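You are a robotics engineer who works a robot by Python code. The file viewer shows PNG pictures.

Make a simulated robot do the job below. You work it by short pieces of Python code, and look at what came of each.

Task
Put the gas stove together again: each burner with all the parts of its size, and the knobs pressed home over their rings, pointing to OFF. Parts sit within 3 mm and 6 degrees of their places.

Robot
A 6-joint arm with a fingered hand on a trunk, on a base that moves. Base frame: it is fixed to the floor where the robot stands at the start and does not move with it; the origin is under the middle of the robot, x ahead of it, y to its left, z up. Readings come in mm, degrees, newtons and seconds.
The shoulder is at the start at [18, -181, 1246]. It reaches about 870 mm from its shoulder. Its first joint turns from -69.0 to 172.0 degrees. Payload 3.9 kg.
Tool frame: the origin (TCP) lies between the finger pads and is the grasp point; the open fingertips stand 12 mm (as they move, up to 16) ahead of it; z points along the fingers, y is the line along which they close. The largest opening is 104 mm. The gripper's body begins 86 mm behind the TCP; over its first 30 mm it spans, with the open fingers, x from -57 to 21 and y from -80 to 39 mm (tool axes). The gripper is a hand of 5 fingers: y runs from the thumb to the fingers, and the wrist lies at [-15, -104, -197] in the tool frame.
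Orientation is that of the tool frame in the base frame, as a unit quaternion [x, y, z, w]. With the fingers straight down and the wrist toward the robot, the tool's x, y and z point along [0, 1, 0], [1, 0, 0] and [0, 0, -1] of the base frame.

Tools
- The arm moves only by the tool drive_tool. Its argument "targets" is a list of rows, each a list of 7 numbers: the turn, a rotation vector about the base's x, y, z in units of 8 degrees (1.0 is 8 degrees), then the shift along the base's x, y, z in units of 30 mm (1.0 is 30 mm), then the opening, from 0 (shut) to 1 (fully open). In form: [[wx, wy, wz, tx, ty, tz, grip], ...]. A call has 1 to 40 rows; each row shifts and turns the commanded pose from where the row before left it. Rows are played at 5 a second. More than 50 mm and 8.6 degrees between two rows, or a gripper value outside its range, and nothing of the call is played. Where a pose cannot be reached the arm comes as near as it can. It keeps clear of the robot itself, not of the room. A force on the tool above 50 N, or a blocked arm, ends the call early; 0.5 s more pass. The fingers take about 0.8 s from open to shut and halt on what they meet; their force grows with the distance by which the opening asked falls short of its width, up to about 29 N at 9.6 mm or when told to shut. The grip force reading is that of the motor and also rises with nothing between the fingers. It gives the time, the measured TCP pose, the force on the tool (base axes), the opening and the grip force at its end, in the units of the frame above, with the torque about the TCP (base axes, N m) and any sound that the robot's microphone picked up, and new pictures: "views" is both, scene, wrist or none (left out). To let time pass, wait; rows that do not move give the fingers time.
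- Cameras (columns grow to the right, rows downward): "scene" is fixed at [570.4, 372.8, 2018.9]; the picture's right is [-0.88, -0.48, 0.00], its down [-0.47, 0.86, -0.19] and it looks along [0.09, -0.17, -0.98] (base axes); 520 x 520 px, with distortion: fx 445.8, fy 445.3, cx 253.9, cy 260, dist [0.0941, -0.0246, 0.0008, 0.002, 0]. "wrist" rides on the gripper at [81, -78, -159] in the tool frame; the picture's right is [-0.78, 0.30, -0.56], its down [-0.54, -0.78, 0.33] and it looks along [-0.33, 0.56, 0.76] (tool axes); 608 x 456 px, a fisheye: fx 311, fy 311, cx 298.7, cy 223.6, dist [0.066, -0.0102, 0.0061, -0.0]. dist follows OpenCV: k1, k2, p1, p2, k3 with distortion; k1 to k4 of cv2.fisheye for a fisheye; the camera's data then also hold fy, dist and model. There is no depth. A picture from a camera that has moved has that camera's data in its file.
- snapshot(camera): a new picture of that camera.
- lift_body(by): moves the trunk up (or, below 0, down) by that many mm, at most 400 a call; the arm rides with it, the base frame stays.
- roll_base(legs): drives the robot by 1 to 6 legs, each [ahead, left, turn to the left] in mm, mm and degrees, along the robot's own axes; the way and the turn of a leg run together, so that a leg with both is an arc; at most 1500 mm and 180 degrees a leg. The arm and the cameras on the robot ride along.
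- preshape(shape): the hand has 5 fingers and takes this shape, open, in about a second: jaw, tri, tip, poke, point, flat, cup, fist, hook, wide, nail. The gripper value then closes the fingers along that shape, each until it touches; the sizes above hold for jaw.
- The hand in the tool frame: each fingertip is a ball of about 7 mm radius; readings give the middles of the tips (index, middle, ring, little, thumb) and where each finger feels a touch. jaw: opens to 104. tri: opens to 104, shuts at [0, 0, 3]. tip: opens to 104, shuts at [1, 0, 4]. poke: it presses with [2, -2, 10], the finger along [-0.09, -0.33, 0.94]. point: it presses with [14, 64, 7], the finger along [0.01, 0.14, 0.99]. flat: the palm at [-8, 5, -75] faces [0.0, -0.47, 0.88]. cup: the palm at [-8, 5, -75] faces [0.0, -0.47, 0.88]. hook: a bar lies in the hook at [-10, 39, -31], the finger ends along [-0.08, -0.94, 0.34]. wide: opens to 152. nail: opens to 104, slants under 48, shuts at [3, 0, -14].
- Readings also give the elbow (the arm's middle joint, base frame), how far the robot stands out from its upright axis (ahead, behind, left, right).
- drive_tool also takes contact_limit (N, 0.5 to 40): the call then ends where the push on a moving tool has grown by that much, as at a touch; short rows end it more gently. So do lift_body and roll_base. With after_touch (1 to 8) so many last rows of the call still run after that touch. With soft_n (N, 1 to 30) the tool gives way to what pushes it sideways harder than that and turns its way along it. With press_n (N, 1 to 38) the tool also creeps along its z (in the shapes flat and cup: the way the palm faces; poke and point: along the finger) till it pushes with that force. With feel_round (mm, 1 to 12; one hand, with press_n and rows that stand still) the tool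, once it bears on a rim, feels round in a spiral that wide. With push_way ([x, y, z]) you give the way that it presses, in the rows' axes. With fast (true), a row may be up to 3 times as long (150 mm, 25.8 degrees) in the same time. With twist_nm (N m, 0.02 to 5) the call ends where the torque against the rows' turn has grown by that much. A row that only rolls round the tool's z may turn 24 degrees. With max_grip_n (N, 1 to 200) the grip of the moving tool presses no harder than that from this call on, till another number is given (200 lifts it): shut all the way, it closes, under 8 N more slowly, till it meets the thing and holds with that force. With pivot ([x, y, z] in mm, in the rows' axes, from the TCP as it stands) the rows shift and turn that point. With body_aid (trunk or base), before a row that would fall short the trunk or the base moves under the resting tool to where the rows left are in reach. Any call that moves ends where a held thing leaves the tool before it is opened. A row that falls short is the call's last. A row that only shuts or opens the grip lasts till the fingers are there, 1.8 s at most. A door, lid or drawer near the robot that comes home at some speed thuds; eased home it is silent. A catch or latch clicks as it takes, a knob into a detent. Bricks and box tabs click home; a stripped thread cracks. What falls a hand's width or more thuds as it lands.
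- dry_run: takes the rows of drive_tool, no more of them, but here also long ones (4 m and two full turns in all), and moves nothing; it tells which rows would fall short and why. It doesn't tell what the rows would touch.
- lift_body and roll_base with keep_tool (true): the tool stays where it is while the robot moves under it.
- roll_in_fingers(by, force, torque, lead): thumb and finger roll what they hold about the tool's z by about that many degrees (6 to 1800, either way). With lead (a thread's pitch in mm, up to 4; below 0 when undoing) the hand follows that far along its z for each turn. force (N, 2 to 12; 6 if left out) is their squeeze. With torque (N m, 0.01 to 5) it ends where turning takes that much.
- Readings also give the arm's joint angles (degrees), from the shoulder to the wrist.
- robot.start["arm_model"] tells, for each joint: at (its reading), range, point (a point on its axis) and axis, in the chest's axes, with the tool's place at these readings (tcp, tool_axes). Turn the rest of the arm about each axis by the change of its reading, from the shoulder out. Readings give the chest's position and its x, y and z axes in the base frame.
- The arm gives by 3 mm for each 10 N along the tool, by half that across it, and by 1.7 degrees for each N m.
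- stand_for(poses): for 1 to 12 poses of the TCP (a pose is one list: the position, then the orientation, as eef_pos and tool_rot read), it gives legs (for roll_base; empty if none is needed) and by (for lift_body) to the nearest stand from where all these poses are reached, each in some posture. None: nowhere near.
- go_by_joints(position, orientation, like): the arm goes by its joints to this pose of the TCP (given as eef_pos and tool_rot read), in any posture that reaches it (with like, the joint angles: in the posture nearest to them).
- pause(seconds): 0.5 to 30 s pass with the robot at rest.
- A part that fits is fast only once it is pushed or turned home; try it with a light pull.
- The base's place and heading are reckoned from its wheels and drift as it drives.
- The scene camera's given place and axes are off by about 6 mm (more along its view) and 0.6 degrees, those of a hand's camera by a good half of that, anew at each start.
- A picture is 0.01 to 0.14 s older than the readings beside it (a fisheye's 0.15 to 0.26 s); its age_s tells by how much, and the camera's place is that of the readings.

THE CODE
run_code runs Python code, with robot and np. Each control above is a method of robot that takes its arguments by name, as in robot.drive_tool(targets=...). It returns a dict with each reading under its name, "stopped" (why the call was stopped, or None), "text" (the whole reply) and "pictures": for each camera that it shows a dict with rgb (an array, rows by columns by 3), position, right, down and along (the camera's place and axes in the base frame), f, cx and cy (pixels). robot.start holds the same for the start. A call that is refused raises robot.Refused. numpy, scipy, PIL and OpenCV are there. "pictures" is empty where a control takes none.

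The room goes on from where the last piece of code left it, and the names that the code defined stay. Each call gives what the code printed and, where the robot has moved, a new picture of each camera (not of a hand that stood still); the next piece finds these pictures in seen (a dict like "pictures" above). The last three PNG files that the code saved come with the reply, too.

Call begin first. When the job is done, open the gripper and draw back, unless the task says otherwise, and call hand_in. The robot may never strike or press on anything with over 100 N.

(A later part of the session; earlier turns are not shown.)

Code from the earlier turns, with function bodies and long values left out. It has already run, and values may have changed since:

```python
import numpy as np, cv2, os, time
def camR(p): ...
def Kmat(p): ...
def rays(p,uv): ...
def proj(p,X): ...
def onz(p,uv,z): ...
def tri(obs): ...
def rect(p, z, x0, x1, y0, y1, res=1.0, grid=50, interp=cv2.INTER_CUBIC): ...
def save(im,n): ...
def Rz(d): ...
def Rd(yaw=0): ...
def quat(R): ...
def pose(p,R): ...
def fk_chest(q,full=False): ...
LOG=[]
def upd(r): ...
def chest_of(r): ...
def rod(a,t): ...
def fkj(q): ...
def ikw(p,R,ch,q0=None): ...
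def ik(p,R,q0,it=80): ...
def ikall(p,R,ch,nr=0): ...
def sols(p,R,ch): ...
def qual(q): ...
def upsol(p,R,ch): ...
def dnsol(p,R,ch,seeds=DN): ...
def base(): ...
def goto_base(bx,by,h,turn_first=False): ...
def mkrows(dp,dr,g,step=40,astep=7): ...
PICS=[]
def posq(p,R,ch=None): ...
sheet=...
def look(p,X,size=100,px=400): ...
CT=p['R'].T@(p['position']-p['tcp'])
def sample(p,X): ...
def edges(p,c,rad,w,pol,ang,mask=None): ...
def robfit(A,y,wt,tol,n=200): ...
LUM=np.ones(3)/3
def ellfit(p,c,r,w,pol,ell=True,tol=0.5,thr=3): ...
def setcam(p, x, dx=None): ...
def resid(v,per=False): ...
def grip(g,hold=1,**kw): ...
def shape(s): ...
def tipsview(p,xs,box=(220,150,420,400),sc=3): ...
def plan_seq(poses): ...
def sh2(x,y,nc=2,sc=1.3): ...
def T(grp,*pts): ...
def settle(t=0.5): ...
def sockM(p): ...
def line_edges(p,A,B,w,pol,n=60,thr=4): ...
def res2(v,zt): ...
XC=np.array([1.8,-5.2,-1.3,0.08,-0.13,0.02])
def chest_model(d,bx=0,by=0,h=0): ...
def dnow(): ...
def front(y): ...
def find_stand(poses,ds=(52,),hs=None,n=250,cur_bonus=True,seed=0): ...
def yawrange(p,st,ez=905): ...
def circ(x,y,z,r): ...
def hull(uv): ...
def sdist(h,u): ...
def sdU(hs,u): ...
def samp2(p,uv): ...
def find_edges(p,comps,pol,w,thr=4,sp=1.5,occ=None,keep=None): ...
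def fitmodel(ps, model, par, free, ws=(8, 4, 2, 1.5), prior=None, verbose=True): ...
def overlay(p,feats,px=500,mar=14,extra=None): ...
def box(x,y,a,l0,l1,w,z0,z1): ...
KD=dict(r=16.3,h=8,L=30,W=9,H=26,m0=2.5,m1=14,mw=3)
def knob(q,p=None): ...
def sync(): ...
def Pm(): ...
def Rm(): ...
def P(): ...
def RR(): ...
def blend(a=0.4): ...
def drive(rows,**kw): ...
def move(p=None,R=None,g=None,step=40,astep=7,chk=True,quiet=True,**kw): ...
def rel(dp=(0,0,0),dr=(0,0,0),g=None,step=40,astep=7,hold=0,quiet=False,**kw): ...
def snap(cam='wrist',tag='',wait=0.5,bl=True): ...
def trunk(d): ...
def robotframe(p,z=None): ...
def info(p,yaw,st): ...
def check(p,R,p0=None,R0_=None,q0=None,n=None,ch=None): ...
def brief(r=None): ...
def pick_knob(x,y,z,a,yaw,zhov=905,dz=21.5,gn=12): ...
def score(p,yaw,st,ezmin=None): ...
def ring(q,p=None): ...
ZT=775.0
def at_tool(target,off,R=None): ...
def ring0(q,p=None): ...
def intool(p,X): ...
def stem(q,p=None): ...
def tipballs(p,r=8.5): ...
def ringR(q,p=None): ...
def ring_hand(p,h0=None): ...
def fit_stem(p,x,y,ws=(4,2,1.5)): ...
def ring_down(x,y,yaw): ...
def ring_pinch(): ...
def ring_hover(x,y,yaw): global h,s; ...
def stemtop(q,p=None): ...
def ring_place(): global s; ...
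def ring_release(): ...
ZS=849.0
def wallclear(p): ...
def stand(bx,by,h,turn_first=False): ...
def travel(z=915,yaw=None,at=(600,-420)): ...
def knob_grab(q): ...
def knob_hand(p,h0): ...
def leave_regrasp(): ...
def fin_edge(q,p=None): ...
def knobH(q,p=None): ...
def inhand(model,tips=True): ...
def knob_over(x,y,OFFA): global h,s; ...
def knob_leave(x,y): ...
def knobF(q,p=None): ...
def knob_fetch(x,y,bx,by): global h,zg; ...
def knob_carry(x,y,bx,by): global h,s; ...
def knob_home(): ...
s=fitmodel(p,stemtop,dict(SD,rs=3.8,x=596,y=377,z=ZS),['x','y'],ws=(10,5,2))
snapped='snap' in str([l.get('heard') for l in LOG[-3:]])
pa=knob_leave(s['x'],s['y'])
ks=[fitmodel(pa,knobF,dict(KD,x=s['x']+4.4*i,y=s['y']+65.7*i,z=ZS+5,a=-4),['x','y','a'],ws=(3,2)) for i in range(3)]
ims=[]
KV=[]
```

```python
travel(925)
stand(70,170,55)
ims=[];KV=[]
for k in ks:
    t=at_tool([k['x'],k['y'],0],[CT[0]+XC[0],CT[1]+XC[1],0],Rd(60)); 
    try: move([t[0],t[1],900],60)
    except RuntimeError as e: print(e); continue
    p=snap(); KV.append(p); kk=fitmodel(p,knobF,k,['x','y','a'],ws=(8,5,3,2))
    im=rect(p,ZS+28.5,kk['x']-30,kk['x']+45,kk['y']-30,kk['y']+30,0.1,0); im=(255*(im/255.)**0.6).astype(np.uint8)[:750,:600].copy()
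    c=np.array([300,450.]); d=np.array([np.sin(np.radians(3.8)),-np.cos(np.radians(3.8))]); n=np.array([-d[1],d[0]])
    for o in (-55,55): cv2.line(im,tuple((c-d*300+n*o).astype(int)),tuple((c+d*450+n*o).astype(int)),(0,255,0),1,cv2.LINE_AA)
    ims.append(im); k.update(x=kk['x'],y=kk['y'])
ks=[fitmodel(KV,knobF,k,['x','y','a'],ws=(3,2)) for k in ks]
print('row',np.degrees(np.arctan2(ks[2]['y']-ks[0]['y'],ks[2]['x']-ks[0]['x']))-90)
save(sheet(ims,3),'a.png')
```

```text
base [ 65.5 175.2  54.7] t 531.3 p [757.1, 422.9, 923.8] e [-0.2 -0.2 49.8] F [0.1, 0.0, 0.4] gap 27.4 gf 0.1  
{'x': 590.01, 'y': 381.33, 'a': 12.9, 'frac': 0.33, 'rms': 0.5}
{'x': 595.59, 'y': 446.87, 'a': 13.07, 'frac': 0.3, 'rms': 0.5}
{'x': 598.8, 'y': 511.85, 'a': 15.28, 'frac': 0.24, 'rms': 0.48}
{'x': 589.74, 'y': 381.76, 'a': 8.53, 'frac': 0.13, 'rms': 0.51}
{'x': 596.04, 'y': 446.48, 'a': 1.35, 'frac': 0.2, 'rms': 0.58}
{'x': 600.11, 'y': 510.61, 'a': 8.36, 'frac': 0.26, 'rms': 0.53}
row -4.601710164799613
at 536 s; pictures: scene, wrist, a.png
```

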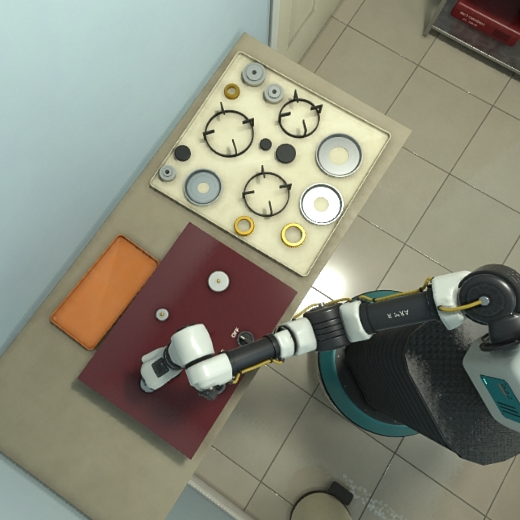

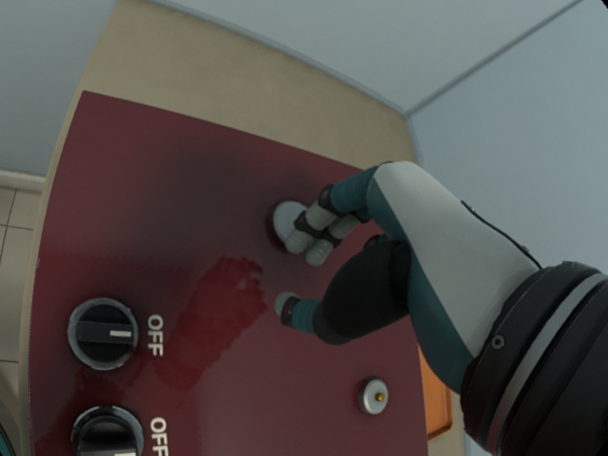

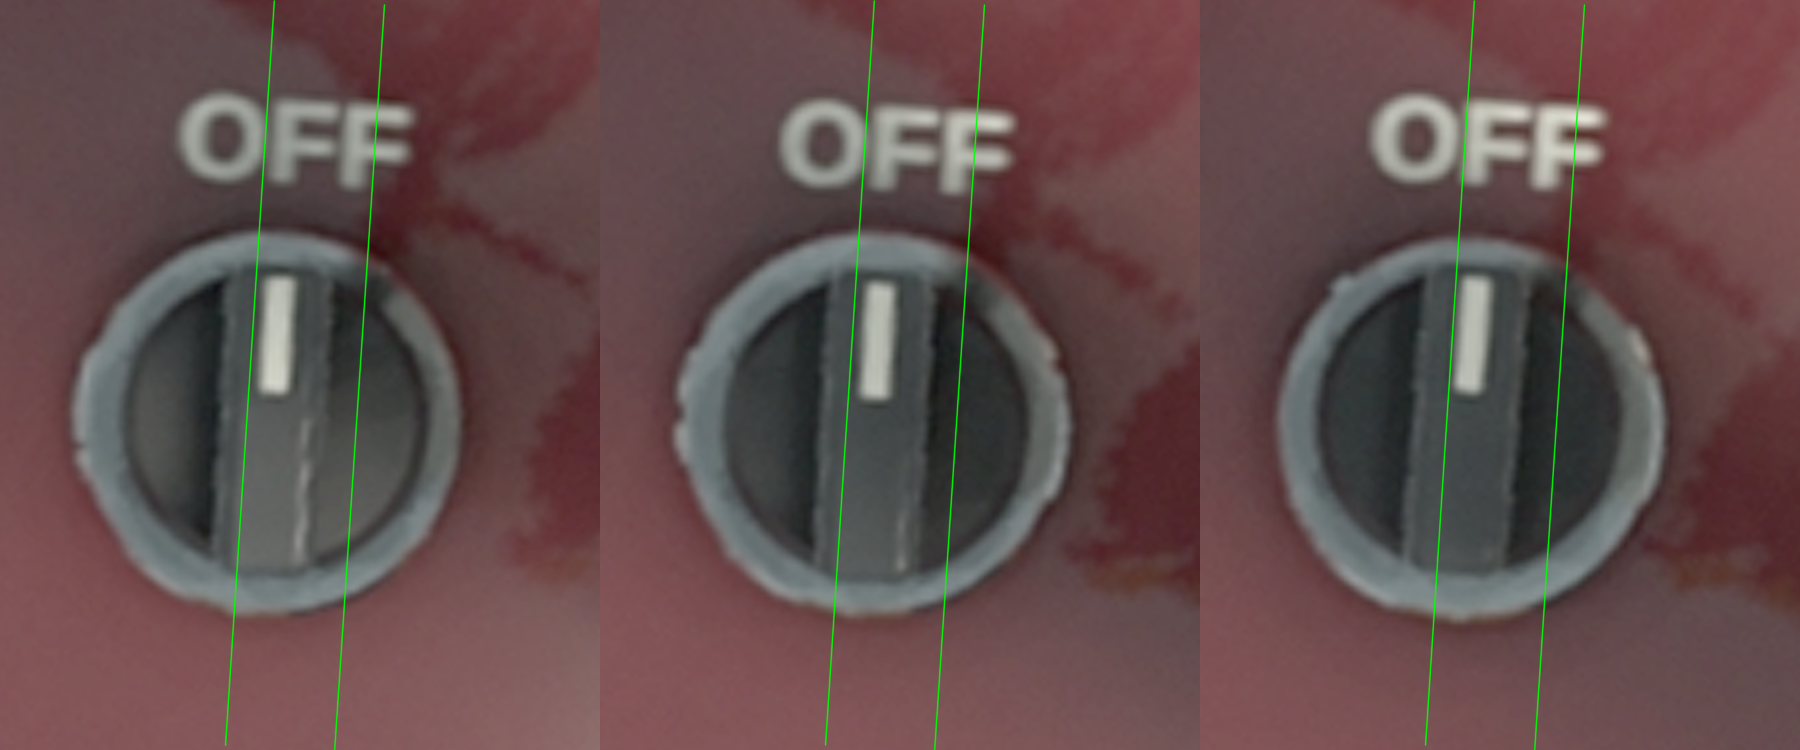

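```python
def cyl(x,y,z0,z1,r): return np.vstack([circ(x,y,z0,r),circ(x,y,z1,r)])
def socket(q,p=None):
    x,y,z=q['x'],q['y'],q['z']
    return [dict(c=[np.vstack([cyl(x,y,z,z+q['h']-1.2,q['r']),circ(x,y,z+q['h'],q['r']-1.2)])],pol=[1,-1.3,0],thr=3),dict(c=[cyl(x,y,z+q['h']+q['hj']-1.5,z+q['h']+q['hj'],q['rj'])],pol=[-.5,-.3,1],thr=5)]
SK={}
BV=[]
for pp,y in [([740,330,905],40),([790,380,905],75),([720,500,905],20),([740,560,905],60)]:
    move(pp,y); BV.append(snap())
ims=[]
for n,(x,y,r) in {'L':(728,286,27),'M':(752,591,21),'S':(813,430,15)}.items():
    vs=[]
    for p in BV+KV:
        u=proj(p,[x,y,855])[0]
        if 45<u[0]<560 and 45<u[1]<410 and not (u[0]>255 and 140<u[1]) : vs.append(p)
    q=fitmodel(vs,socket,dict(x=x,y=y,z=ZS,r=r,h=8,hj=6,rj=3.5),['x','y','r','h'],ws=(6,3))
    SK[n]=fitmodel(vs,socket,q,['x','y','r','h','hj','rj'],ws=(3,2)); print(n,len(vs))
    ims+=[overlay(p,socket(SK[n]),400) for p in (vs*4)[:4]]
save(sheet(ims,4),'a.png')
```

```text
{'x': 730.05, 'y': 286.86, 'r': 28.97, 'h': 1.21, 'frac': 0.77, 'rms': 0.38}
{'x': 730.04, 'y': 286.83, 'r': 29.0, 'h': 1.2, 'hj': 7.26, 'rj': 3.89, 'frac': 0.84, 'rms': 0.33}
L 1
{'x': 749.6, 'y': 594.86, 'r': 21.49, 'h': 9.08, 'frac': 0.53, 'rms': 0.49}
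{'x': 749.22, 'y': 594.61, 'r': 21.28, 'h': 10.15, 'hj': 3.66, 'rj': 3.81, 'frac': 0.63, 'rms': 0.45}
M 3
{'x': 813.0, 'y': 430.0, 'r': 15.0, 'h': 8.0, 'frac': inf, 'rms': 0.0}
{'x': 813.0, 'y': 430.0, 'r': 15.0, 'h': 8.0, 'hj': 6.0, 'rj': 3.5, 'frac': inf, 'rms': 0.0}
S 0
at 545 s; pictures: scene, wrist, a.png
```

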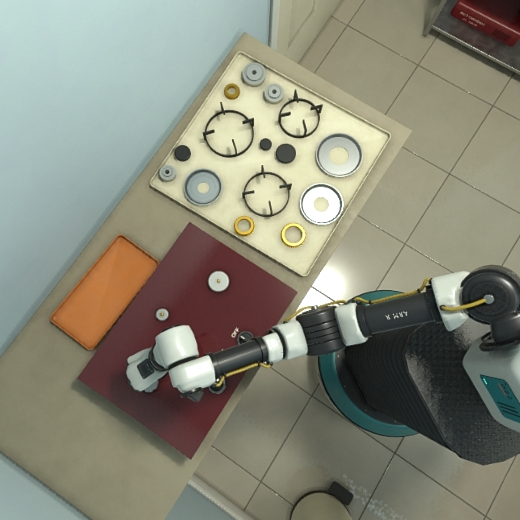

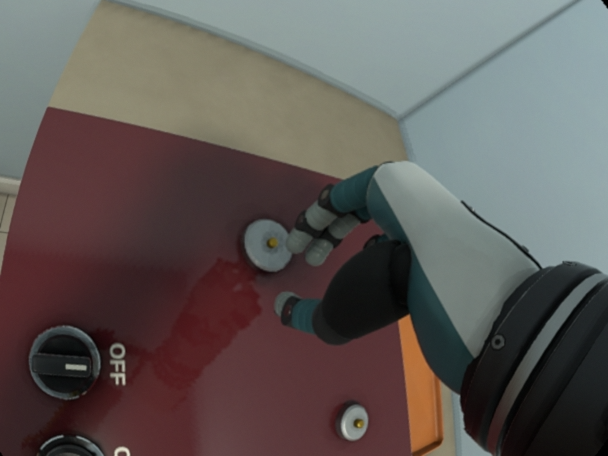

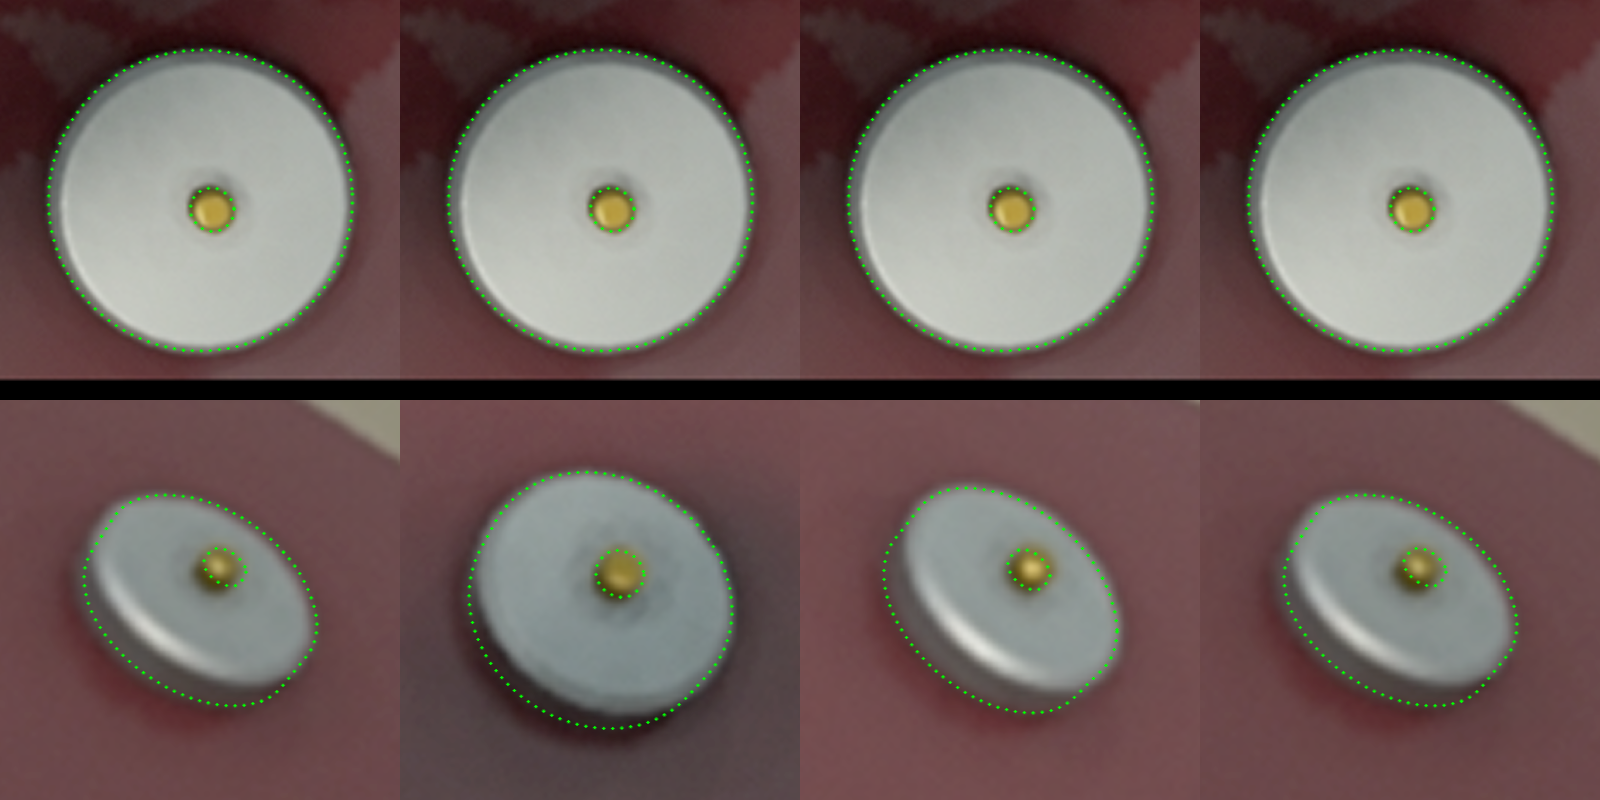

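```python
def socket(q,p=None):
    x,y,z=q['x'],q['y'],q['z']
    return [dict(c=[cyl(x,y,z+q['h']-2,z+q['h']-0.7,q['r'])],pol=[0,-1,0],thr=3),dict(c=[cyl(x,y,z+q['h']+q['hj']-1.5,z+q['h']+q['hj'],q['rj'])],pol=[-.5,-.3,1],thr=5)]
for n,(x,y,r),vs in [('L',(730,286.5,27.3),[BV[0],BV[1],KV[0]]),('M',(749.5,594.6,21.3),[BV[0],BV[1],BV[2],BV[3]]),('S',(812,432,15.3),[BV[2],BV[3],KV[2]])]:
    q=fitmodel(vs,socket,dict(x=x,y=y,z=ZS,r=r,h=9.5,hj=4,rj=3.7),['x','y'],ws=(5,3))
    SK[n]=fitmodel(vs,socket,q,['x','y','r','h','hj'],ws=(2,2))
YB=np.array([1,0,-1.])
def dish(q,p=None):
    x,y,z=q['x'],q['y'],q['z']
    return [dict(c=[circ(x,y,z+q['H'],q['R'])],pol=YB,thr=2.5),dict(c=[circ(x,y,z+q['t'],q['rh'])],pol=-YB,thr=2.5)]
def cap(q,p=None):
    x,y,z=q['x'],q['y'],q['z']
    return [dict(c=[np.vstack([cyl(x,y,z+q['h0'],z+q['h1']-1.2,q['r']),circ(x,y,z+q['h1'],q['r']-1.5)])],pol=LUM)]
GOLD=np.array([-.5,0,1.])
def crown(q,p=None):
    x,y,z=q['x'],q['y'],q['z']
    return [dict(c=[np.vstack([cyl(x,y,z,z+q['h1'],q['r']),circ(x,y,z+q['H'],q['rt'])])],pol=GOLD)]
def bbase(q,p=None):
    x,y,z=q['x'],q['y'],q['z']
    return [dict(c=[cyl(x,y,z,z+q['h'],q['r'])],pol=q.get('pol',np.array([1,.5,-.5])),thr=2),dict(c=[circ(x,y,z+q['H'],q['ri'])],pol=LUM,thr=4)]
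Pv=PICS
dS=fitmodel([Pv[i] for i in (0,1,2,7)],dish,dict(x=915.3,y=54,z=ZT,H=10,R=55.5,t=1,rh=16.5),['x','y','H','R','t','rh'],ws=(3,2,1.5))
cL=fitmodel([Pv[i] for i in (0,1,2,4)],cap,dict(x=754.2,y=-154,z=ZT,h0=4,h1=11,r=30),['x','y','h0','h1','r'],ws=(3,2,1.5))
cS=fitmodel([Pv[i] for i in (1,2,3,4,6)],cap,dict(x=819.8,y=-150,z=ZT,h0=4,h1=11,r=18),['x','y','h0','h1','r'],ws=(3,2,1.5))
cM=fitmodel([Pv[i] for i in (1,5)],cap,dict(x=1021.8,y=-6,z=ZT,h0=4,h1=11,r=24),['x','y','r'],ws=(3,2,1.5))
rM=fitmodel([Pv[i] for i in (0,2,3,4,7)],crown,dict(x=753.4,y=96.7,z=ZT,h1=8,H=12,r=29,rt=26),['x','y','h1','H','r','rt'],ws=(3,2,1.5))
bS=fitmodel([Pv[i] for i in (1,2)],bbase,dict(x=1030,y=66,z=ZT,h=18,H=23,r=22,ri=6),['x','y'],ws=(8,5,3))
bS=fitmodel([Pv[i] for i in (1,2)],bbase,bS,['x','y','h','H','r','ri'],ws=(3,2))
save(sheet([overlay(Pv[2],dish(dS),400),overlay(Pv[7],dish(dS),400),overlay(Pv[4],cap(cL),400),overlay(Pv[6],cap(cS),400),overlay(Pv[1],cap(cM),400),overlay(Pv[2],crown(rM),400),overlay(Pv[1],bbase(bS),400),overlay(Pv[2],bbase(bS),400)]+[overlay(p,socket(SK[n]),400) for n,p in [('L',BV[0]),('M',BV[0]),('M',BV[2]),('S',BV[3])]],4),'a.png')
```

```text
{'x': 728.95, 'y': 288.53, 'frac': 0.42, 'rms': 0.56}
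{'x': 728.01, 'y': 288.8, 'r': 27.11, 'h': 11.43, 'hj': 5.53, 'frac': 0.54, 'rms': 0.47}
{'x': 748.92, 'y': 594.23, 'frac': 0.63, 'rms': 0.53}
{'x': 749.66, 'y': 594.71, 'r': 21.64, 'h': 8.22, 'hj': 4.73, 'frac': 0.76, 'rms': 0.45}
{'x': 812.0, 'y': 435.71, 'frac': 0.61, 'rms': 0.36}
{'x': 814.03, 'y': 434.84, 'r': 15.6, 'h': 7.37, 'hj': 5.21, 'frac': 0.65, 'rms': 0.24}
{'x': 915.55, 'y': 54.25, 'H': 9.57, 'R': 56.1, 't': 1.79, 'rh': 16.35, 'frac': 0.56, 'rms': 0.55}
{'x': 753.16, 'y': -153.92, 'h0': 1.88, 'h1': 13.6, 'r': 29.72, 'frac': 0.59, 'rms': 0.36}
{'x': 820.71, 'y': -150.39, 'h0': 1.99, 'h1': 11.7, 'r': 17.72, 'frac': 0.6, 'rms': 0.51}
{'x': 1022.23, 'y': -5.35, 'r': 24.19, 'frac': 0.74, 'rms': 0.39}
{'x': 752.82, 'y': 95.94, 'h1': 7.66, 'H': 9.91, 'r': 29.31, 'rt': 28.38, 'frac': 0.73, 'rms': 0.42}
{'x': 1025.18, 'y': 70.38, 'frac': 0.49, 'rms': 0.54}
{'x': 1026.25, 'y': 70.9, 'h': 16.68, 'H': 22.04, 'r': 22.81, 'ri': 6.85, 'frac': 0.55, 'rms': 0.45}
at 545 s; pictures: a.png
```

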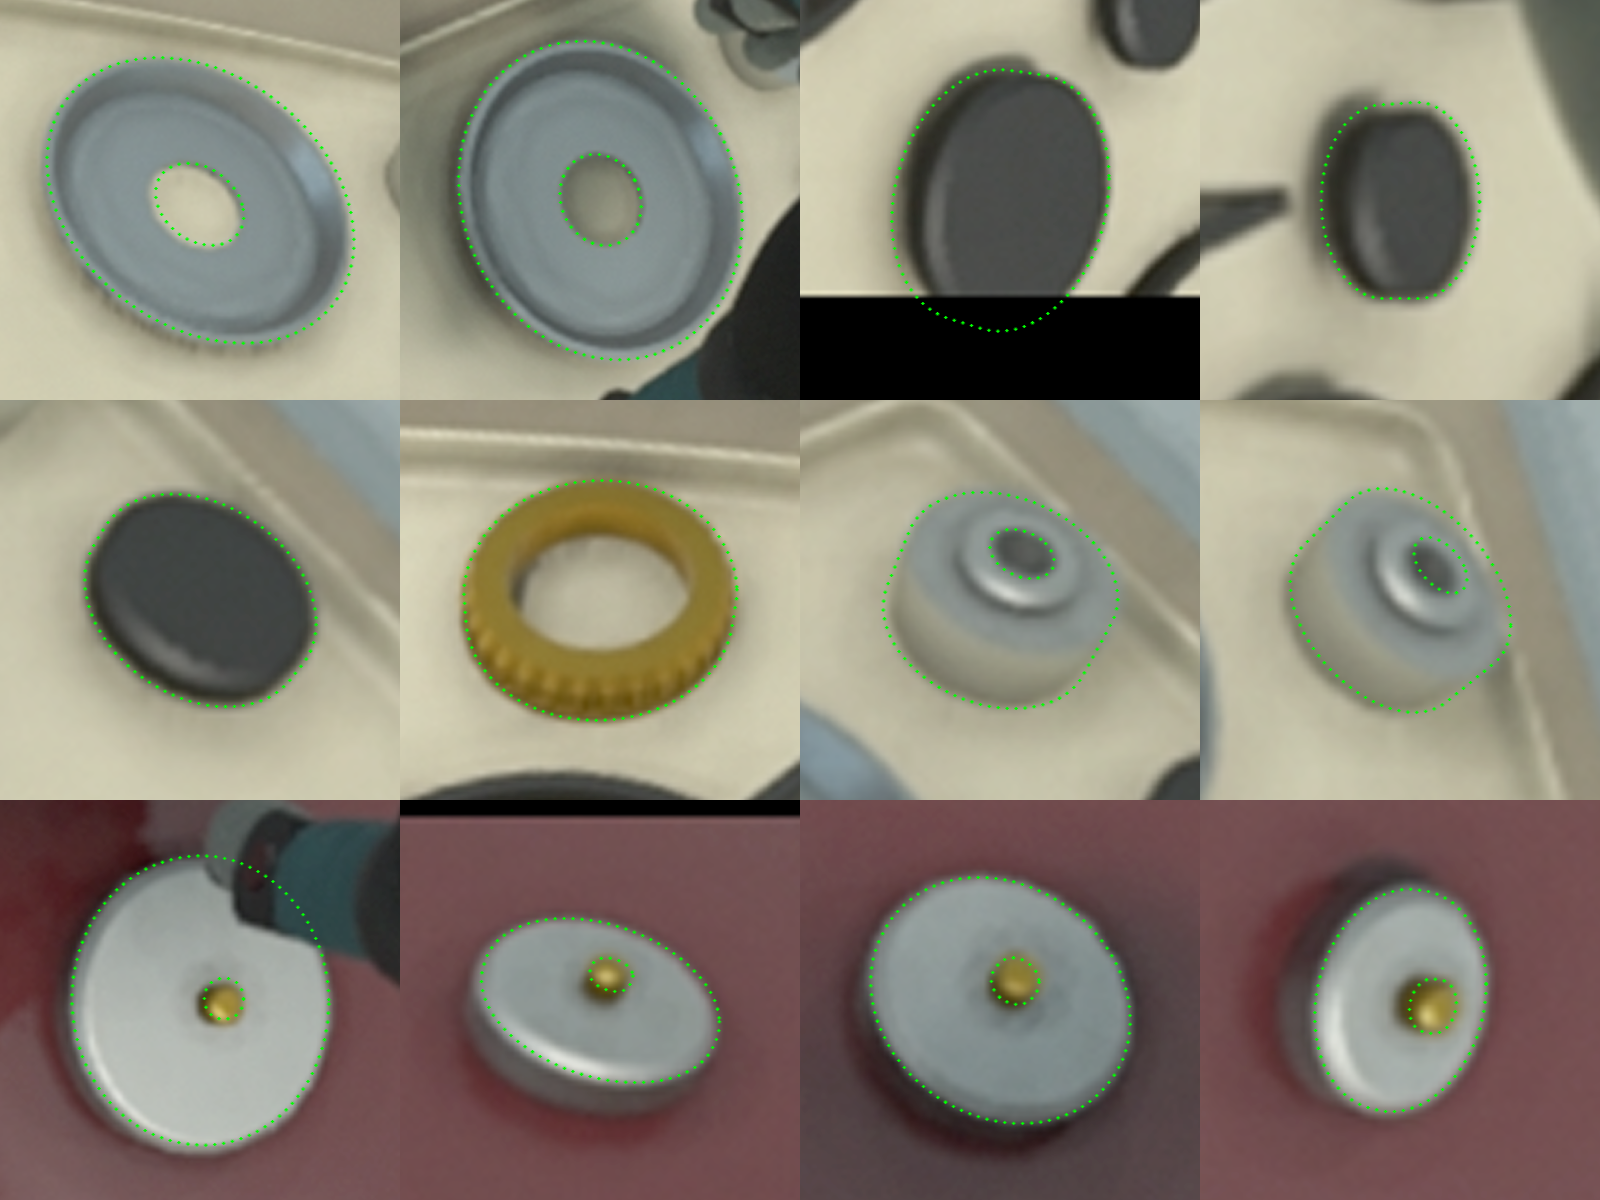

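```python
EZ={'stove':935,'tray':875}
def goto_for(poses,hs=(55,),ds=(52,),ztr=925,at=(600,-420)):
    b=base(); cur=min(score(p,y,[*b,dnow()]) for p,y in poses)
    st,sc=find_stand(poses,hs=hs,ds=ds,n=150); print('stand',st,sc,'current',round(cur))
    if cur>=min(60,sc-8): return
    assert sc>35
    if dnow()>70 : 
        travel(ztr,at=(650,-450)); trunk(52)
    travel(ztr,at=at); stand(*st[:3],turn_first=st[0]>b[0])
    if abs(st[3]-dnow())>15:
        c=np.array(poses[0][0],float); b=base(); l=Rz(-b[2])@(c-[b[0],b[1],0]); l[:2]*=min(1,790/np.hypot(*l[:2]))
        move(robotframe([l[0],l[1],ztr]),poses[0][1]); trunk(st[3])
def PZ(x,y,yaw,*zs): return [([x,y,z],yaw) for z in zs]
goto_for(PZ(915,54,35,783,900))
shape('wide'); r=grip(0.85,max_grip_n=15); print(r['fingertips'])
move([915,54,880],35); p=snap()
DD={'S':dict(H=9.8,R=55.5,t=1.8,rh=16.4)}
q=fitmodel(p,dish,dict(DD['S'],x=915.5,y=54,z=ZT),['x','y'],ws=(12,6,3,2))
move([q['x'],q['y'],825]); p2=snap(); q=fitmodel(p2,dish,q,['x','y'],ws=(3,2)); q2=fitmodel([p,p2],dish,q,['x','y','H','R','t','rh'],ws=(2,))
save(sheet([overlay(p,dish(q),600),overlay(p2,dish(q),600)]),'a.png')
```

```text
stand [ 177. -132.   55.   52.] 99 current -50
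base [ 177.8 -137.4   54.6] t 550.8 p [866.3, 110.2, 925.9] e [-0.3  0.  49.1] F [0.4, -0.2, 0.0] gap 27.4 gf 0.1  
t 552.2 p [866.3, 110.2, 925.7] e [-0.2  0.2 49.3] F [-0.2, 0.5, -0.6] gap 147.7 gf 0.0  
t 553.7 p [866.3, 110.2, 925.7] e [-0.3  0.  49.3] F [-0.8, 0.1, -1.2] gap 129.8 gf 0.1  {'mean force': [0.29, -0.11, -0.04]}
[[6.2, 71.1, -5.6], [-11.2, 72.0, -3.0], [-27.6, 71.9, -7.1], [-43.2, 68.7, -27.4], [0.0, -71.5, -5.6]]
{'x': 917.31, 'y': 61.68, 'frac': 0.54, 'rms': 0.52}
{'x': 917.91, 'y': 61.82, 'frac': 0.42, 'rms': 0.49}
{'x': 915.37, 'y': 62.01, 'H': 15.61, 'R': 54.91, 't': 7.65, 'rh': 16.18, 'frac': 0.95, 'rms': 0.27}
at 557 s; pictures: scene, wrist, a.png
```

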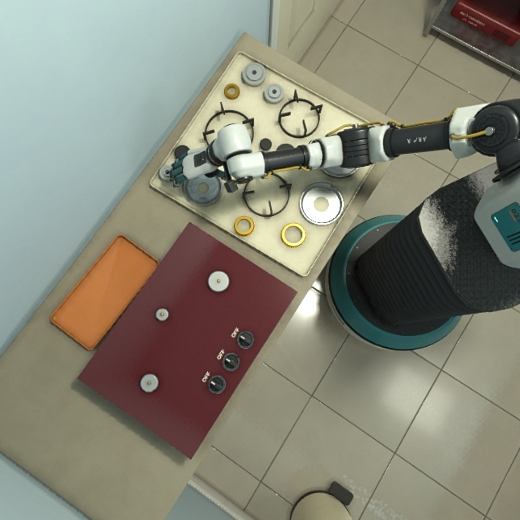

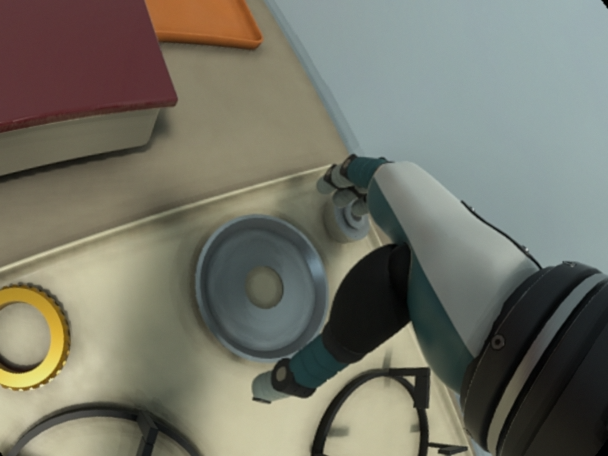

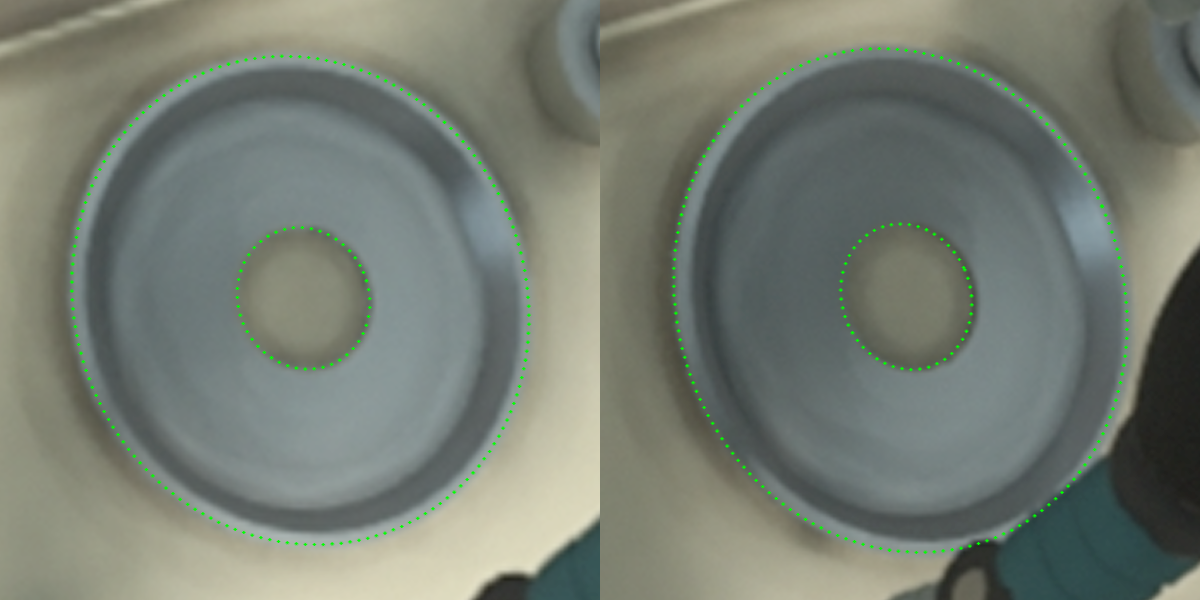

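```python
r=grip(0.81); print(r['fingertips'])
t=at_tool([916.5,62,0],[-4,0,0]); move([t[0],t[1],797],step=10)
r=rel([0,0,-20],step=1,contact_limit=2); settle(); brief()
p3=snap(); q3=fitmodel([p,p2,p3],dish,q2,['x','y','H','R','t','rh'],ws=(3,2))
save(overlay(p3,dish(q3),800,30),'a.png')
```

```text
t 558.2 p [917.3, 61.1, 825.7] e [ 0.   0.  35.1] F [0.0, 0.7, -1.3] gap 123.4 gf 0.2  {'mean force': [-0.2, 0.06, 0.02]}
[[7.2, 68.2, -3.1], [-11.8, 67.8, -1.4], [-27.3, 69.1, -6.2], [-43.8, 64.4, -26.5], [0.5, -66.7, -3.2]]
t 564.0 p [914.0, 63.8, 779.1] e [ 0.  -0.5 35.2] F [-0.9, 0.5, 1.5] gap 123.0 gf 0.0 STOP:stopped in row 20: the force on the tool changed by as much as was asked {'touch': [None, [-9.4, 72.6, 6.4], None, None, None]}
t 564.5 p [914.1, 63.8, 779.2] e [ 0.  -0.5 35.2] F [-1.0, -0.8, 1.9] gap 122.9 gf 0.0  {'mean force': [0.19, -0.19, 1.7], 'touch': [None, [-9.4, 72.3, 6.1], None, None, None]}
{'x': 916.21, 'y': 61.81, 'H': 14.02, 'R': 55.29, 't': 5.89, 'rh': 16.3, 'frac': 0.63, 'rms': 0.33}
at 565 s; pictures: scene, wrist, a.png
```

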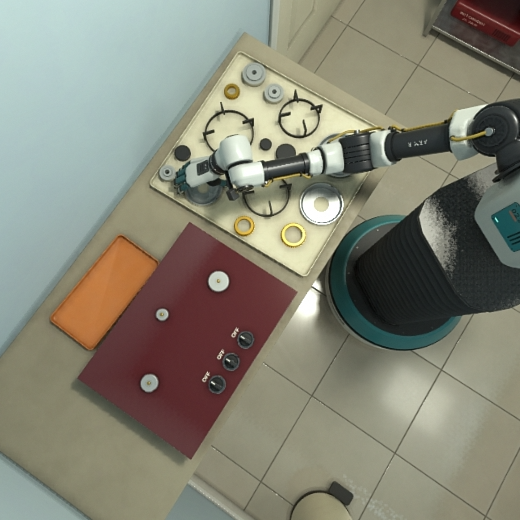

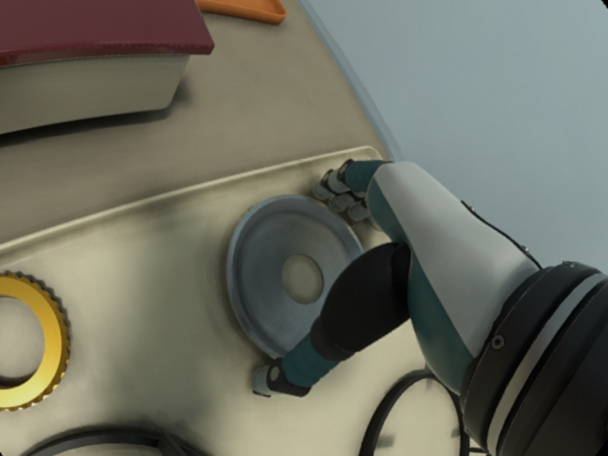

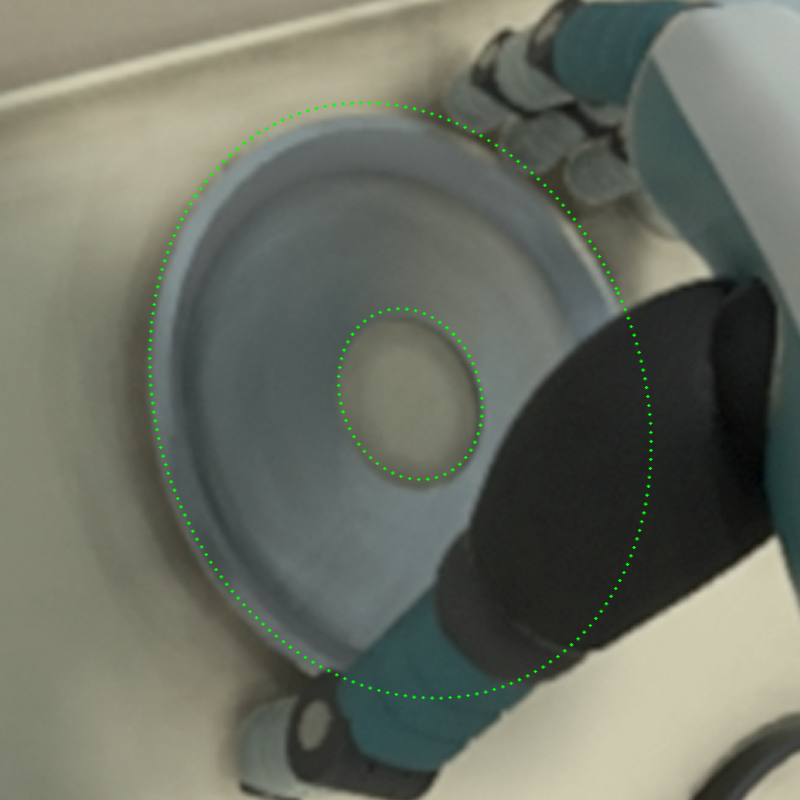

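```python
ZB=773.5
q3=fitmodel(p3,dish,dict(q3,z=ZB,H=10.5,t=2,R=55.7,rh=16.5),['x','y'],ws=(4,2)); q3=fitmodel(p3,dish,q3,['x','y','H','t','R','rh'],ws=(2,),prior={'H':0.5}); print(intool(p3,[q3['x'],q3['y'],ZB]))
rel([0,0,2.5])
r=grip(0.0,max_grip_n=10); print(r['fingertips']); settle(); zg=Pm()[2]; brief()
r=rel([0,0,20],step=4); settle(); brief()
p=snap(); hd=inhand(dish)
h=fitmodel(p,hd,dict(q3,x=-4,y=0,z=zg-ZB,tx=0,ty=0),['x','y','z','tx','ty'],ws=(5,3,2))
save(overlay(p,hd(h,p),800,30),'a.png')
```

```text
{'x': 918.13, 'y': 60.11, 'frac': 0.42, 'rms': 0.47}
{'x': 918.75, 'y': 59.63, 'H': 10.51, 't': 2.17, 'R': 56.45, 'rh': 16.66, 'frac': 0.58, 'rms': 0.29}
[-6.13  1.39  5.65]
t 565.8 p [912.8, 64.9, 780.6] e [-0.2 -0.2 35.3] F [0.0, -0.3, 0.2] gap 123.0 gf 0.1  
t 566.9 p [913.6, 65.9, 784.6] e [ 0.  -0.8 35.2] F [-0.9, -0.1, 3.6] gap 109.1 gf 10.0  {'mean force': [0.16, 0.04, 2.11], 'touch': [[5.4, 54.5, -2.2], [-9.6, 61.5, 8.9], [-25.6, 51.5, 0.5], None, [-0.6, -56.2, -2.3]]}
[[5.5, 60.5, 2.0], [-11.0, 59.7, 3.1], [-27.3, 57.2, 0.0], [-42.9, 54.1, -17.1], [-0.8, -62.9, -0.4]]
t 567.4 p [914.4, 66.1, 784.9] e [-0.1 -0.3 35.2] F [-0.8, 0.3, 5.1] gap 106.8 gf 9.7  {'mean force': [-0.51, 0.13, 4.67], 'touch': [[6.1, 54.0, -0.7], [-8.6, 58.1, 5.7], [-26.4, 52.2, -0.1], None, [-0.3, -56.0, -1.0]]}
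t 568.9 p [913.4, 65.9, 797.3] e [-0.2 -0.2 35.2] F [-0.4, 0.5, 1.1] gap 93.8 gf 10.3 STOP:stopped in row 5: the held thing left the tool {'touch': [[6.8, 46.3, 11.7], None, None, None, None]}
t 569.6 p [913.4, 65.9, 797.0] e [-0.1 -0.3 35.2] F [1.3, 0.3, 1.5] gap 92.1 gf 10.2  {'mean force': [0.22, 0.45, 0.79], 'touch': [[6.1, 45.7, 12.9], None, None, None, None]}
{'x': -9.27, 'y': -5.67, 'z': 22.68, 'tx': 0.16, 'ty': -0.0, 'frac': 0.72, 'rms': 0.23}
at 571 s; pictures: scene, wrist, a.png
```

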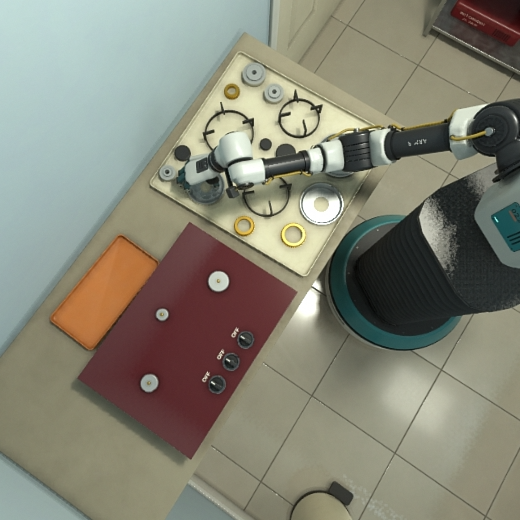

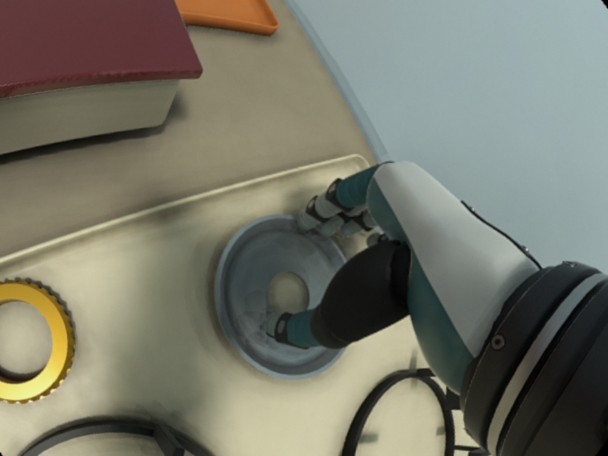

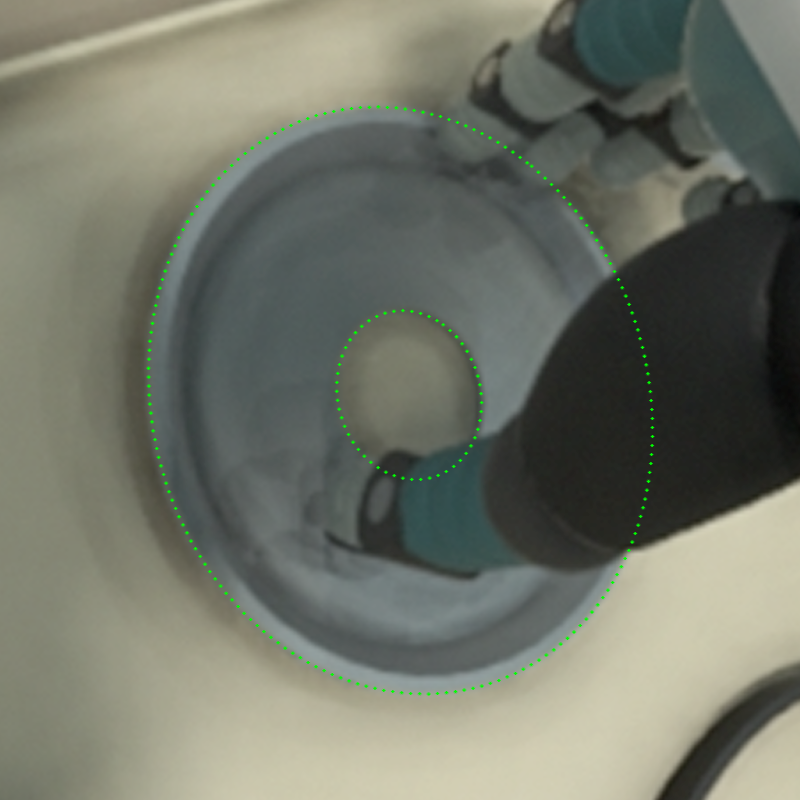

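```python
rel([0,0,40],g=0.62,step=8)
FV=[]
for g in (0.88,0.8,0.72):
    r=grip(g); p=snap(); FV.append(p); print(r['fingertips'])
def planeview(p,x0,ylim=(-110,110),zlim=(-90,20),res=0.2):
    ys=np.arange(ylim[0],ylim[1],res); zs=np.arange(zlim[0],zlim[1],res); Y,Z=np.meshgrid(ys,zs)
    X=np.c_[np.full(Y.size,x0),Y.ravel(),Z.ravel()]@p['R'].T+p['tcp']
    uv=proj(p,X).reshape(Y.shape+(2,)).astype(np.float32); im=cv2.remap(np.ascontiguousarray(p['rgb']),uv[...,0],uv[...,1],cv2.INTER_CUBIC)
    im=(255*(im/255.)**0.7).astype(np.uint8)
    for t in (p['tips'][0],p['tips'][4]): cv2.circle(im,(int((t[1]-ylim[0])/res),int((t[2]-zlim[0])/res)),int(8/res),(255,0,0),1,cv2.LINE_AA)
    for y in range(-100,101,20): cv2.line(im,(int((y-ylim[0])/res),im.shape[0]-10),(int((y-ylim[0])/res),im.shape[0]),(0,0,255),1); cv2.putText(im,str(y),(int((y-ylim[0])/res),im.shape[0]-12),0,0.4,(0,0,255),1)
    for z in range(-80,20,20): cv2.putText(im,'-'+' '+str(z),(0,int((z-zlim[0])/res)+4),0,0.4,(0,0,255),1)
    return im
save(sheet([planeview(FV[2],0,res=0.25),planeview(FV[2],8,res=0.25),planeview(FV[0],0,res=0.25),planeview(FV[0],8,res=0.25),planeview(FV[2],6,res=0.25),planeview(FV[2],13,res=0.25)],2),'a.png')
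```

```text
t 574.1 p [913.0, 66.0, 836.7] e [-0.2 -0.2 35.2] F [-0.5, 0.1, 0.0] gap 95.2 gf 0.1  
t 575.0 p [912.9, 65.6, 836.2] e [-0.2 -0.2 35.2] F [-1.2, -0.4, -0.7] gap 133.0 gf 0.0  {'mean force': [-0.15, 0.16, 0.0]}
[[6.1, 73.3, -6.8], [-11.0, 73.8, -5.2], [-27.9, 74.7, -9.1], [-44.3, 71.6, -29.6], [0.4, -73.6, -6.6]]
t 576.6 p [912.9, 65.7, 836.2] e [-0.2 -0.2 35.2] F [-0.1, 1.0, 0.2] gap 122.3 gf 0.1  {'mean force': [0.1, 0.27, -0.17]}
[[5.5, 66.9, -2.0], [-10.2, 68.4, -0.2], [-27.0, 69.7, -4.7], [-43.0, 65.2, -26.1], [0.2, -67.5, -2.7]]
t 578.3 p [912.9, 65.7, 836.2] e [-0.2 -0.2 35.2] F [0.1, 0.1, 0.5] gap 109.9 gf 0.0  {'mean force': [0.15, -0.21, -0.37]}
[[5.3, 60.6, 1.1], [-12.1, 62.0, 3.4], [-26.8, 62.3, -0.8], [-42.7, 60.0, -21.2], [-0.6, -63.1, 0.8]]
at 579 s; pictures: scene, wrist, a.png
```

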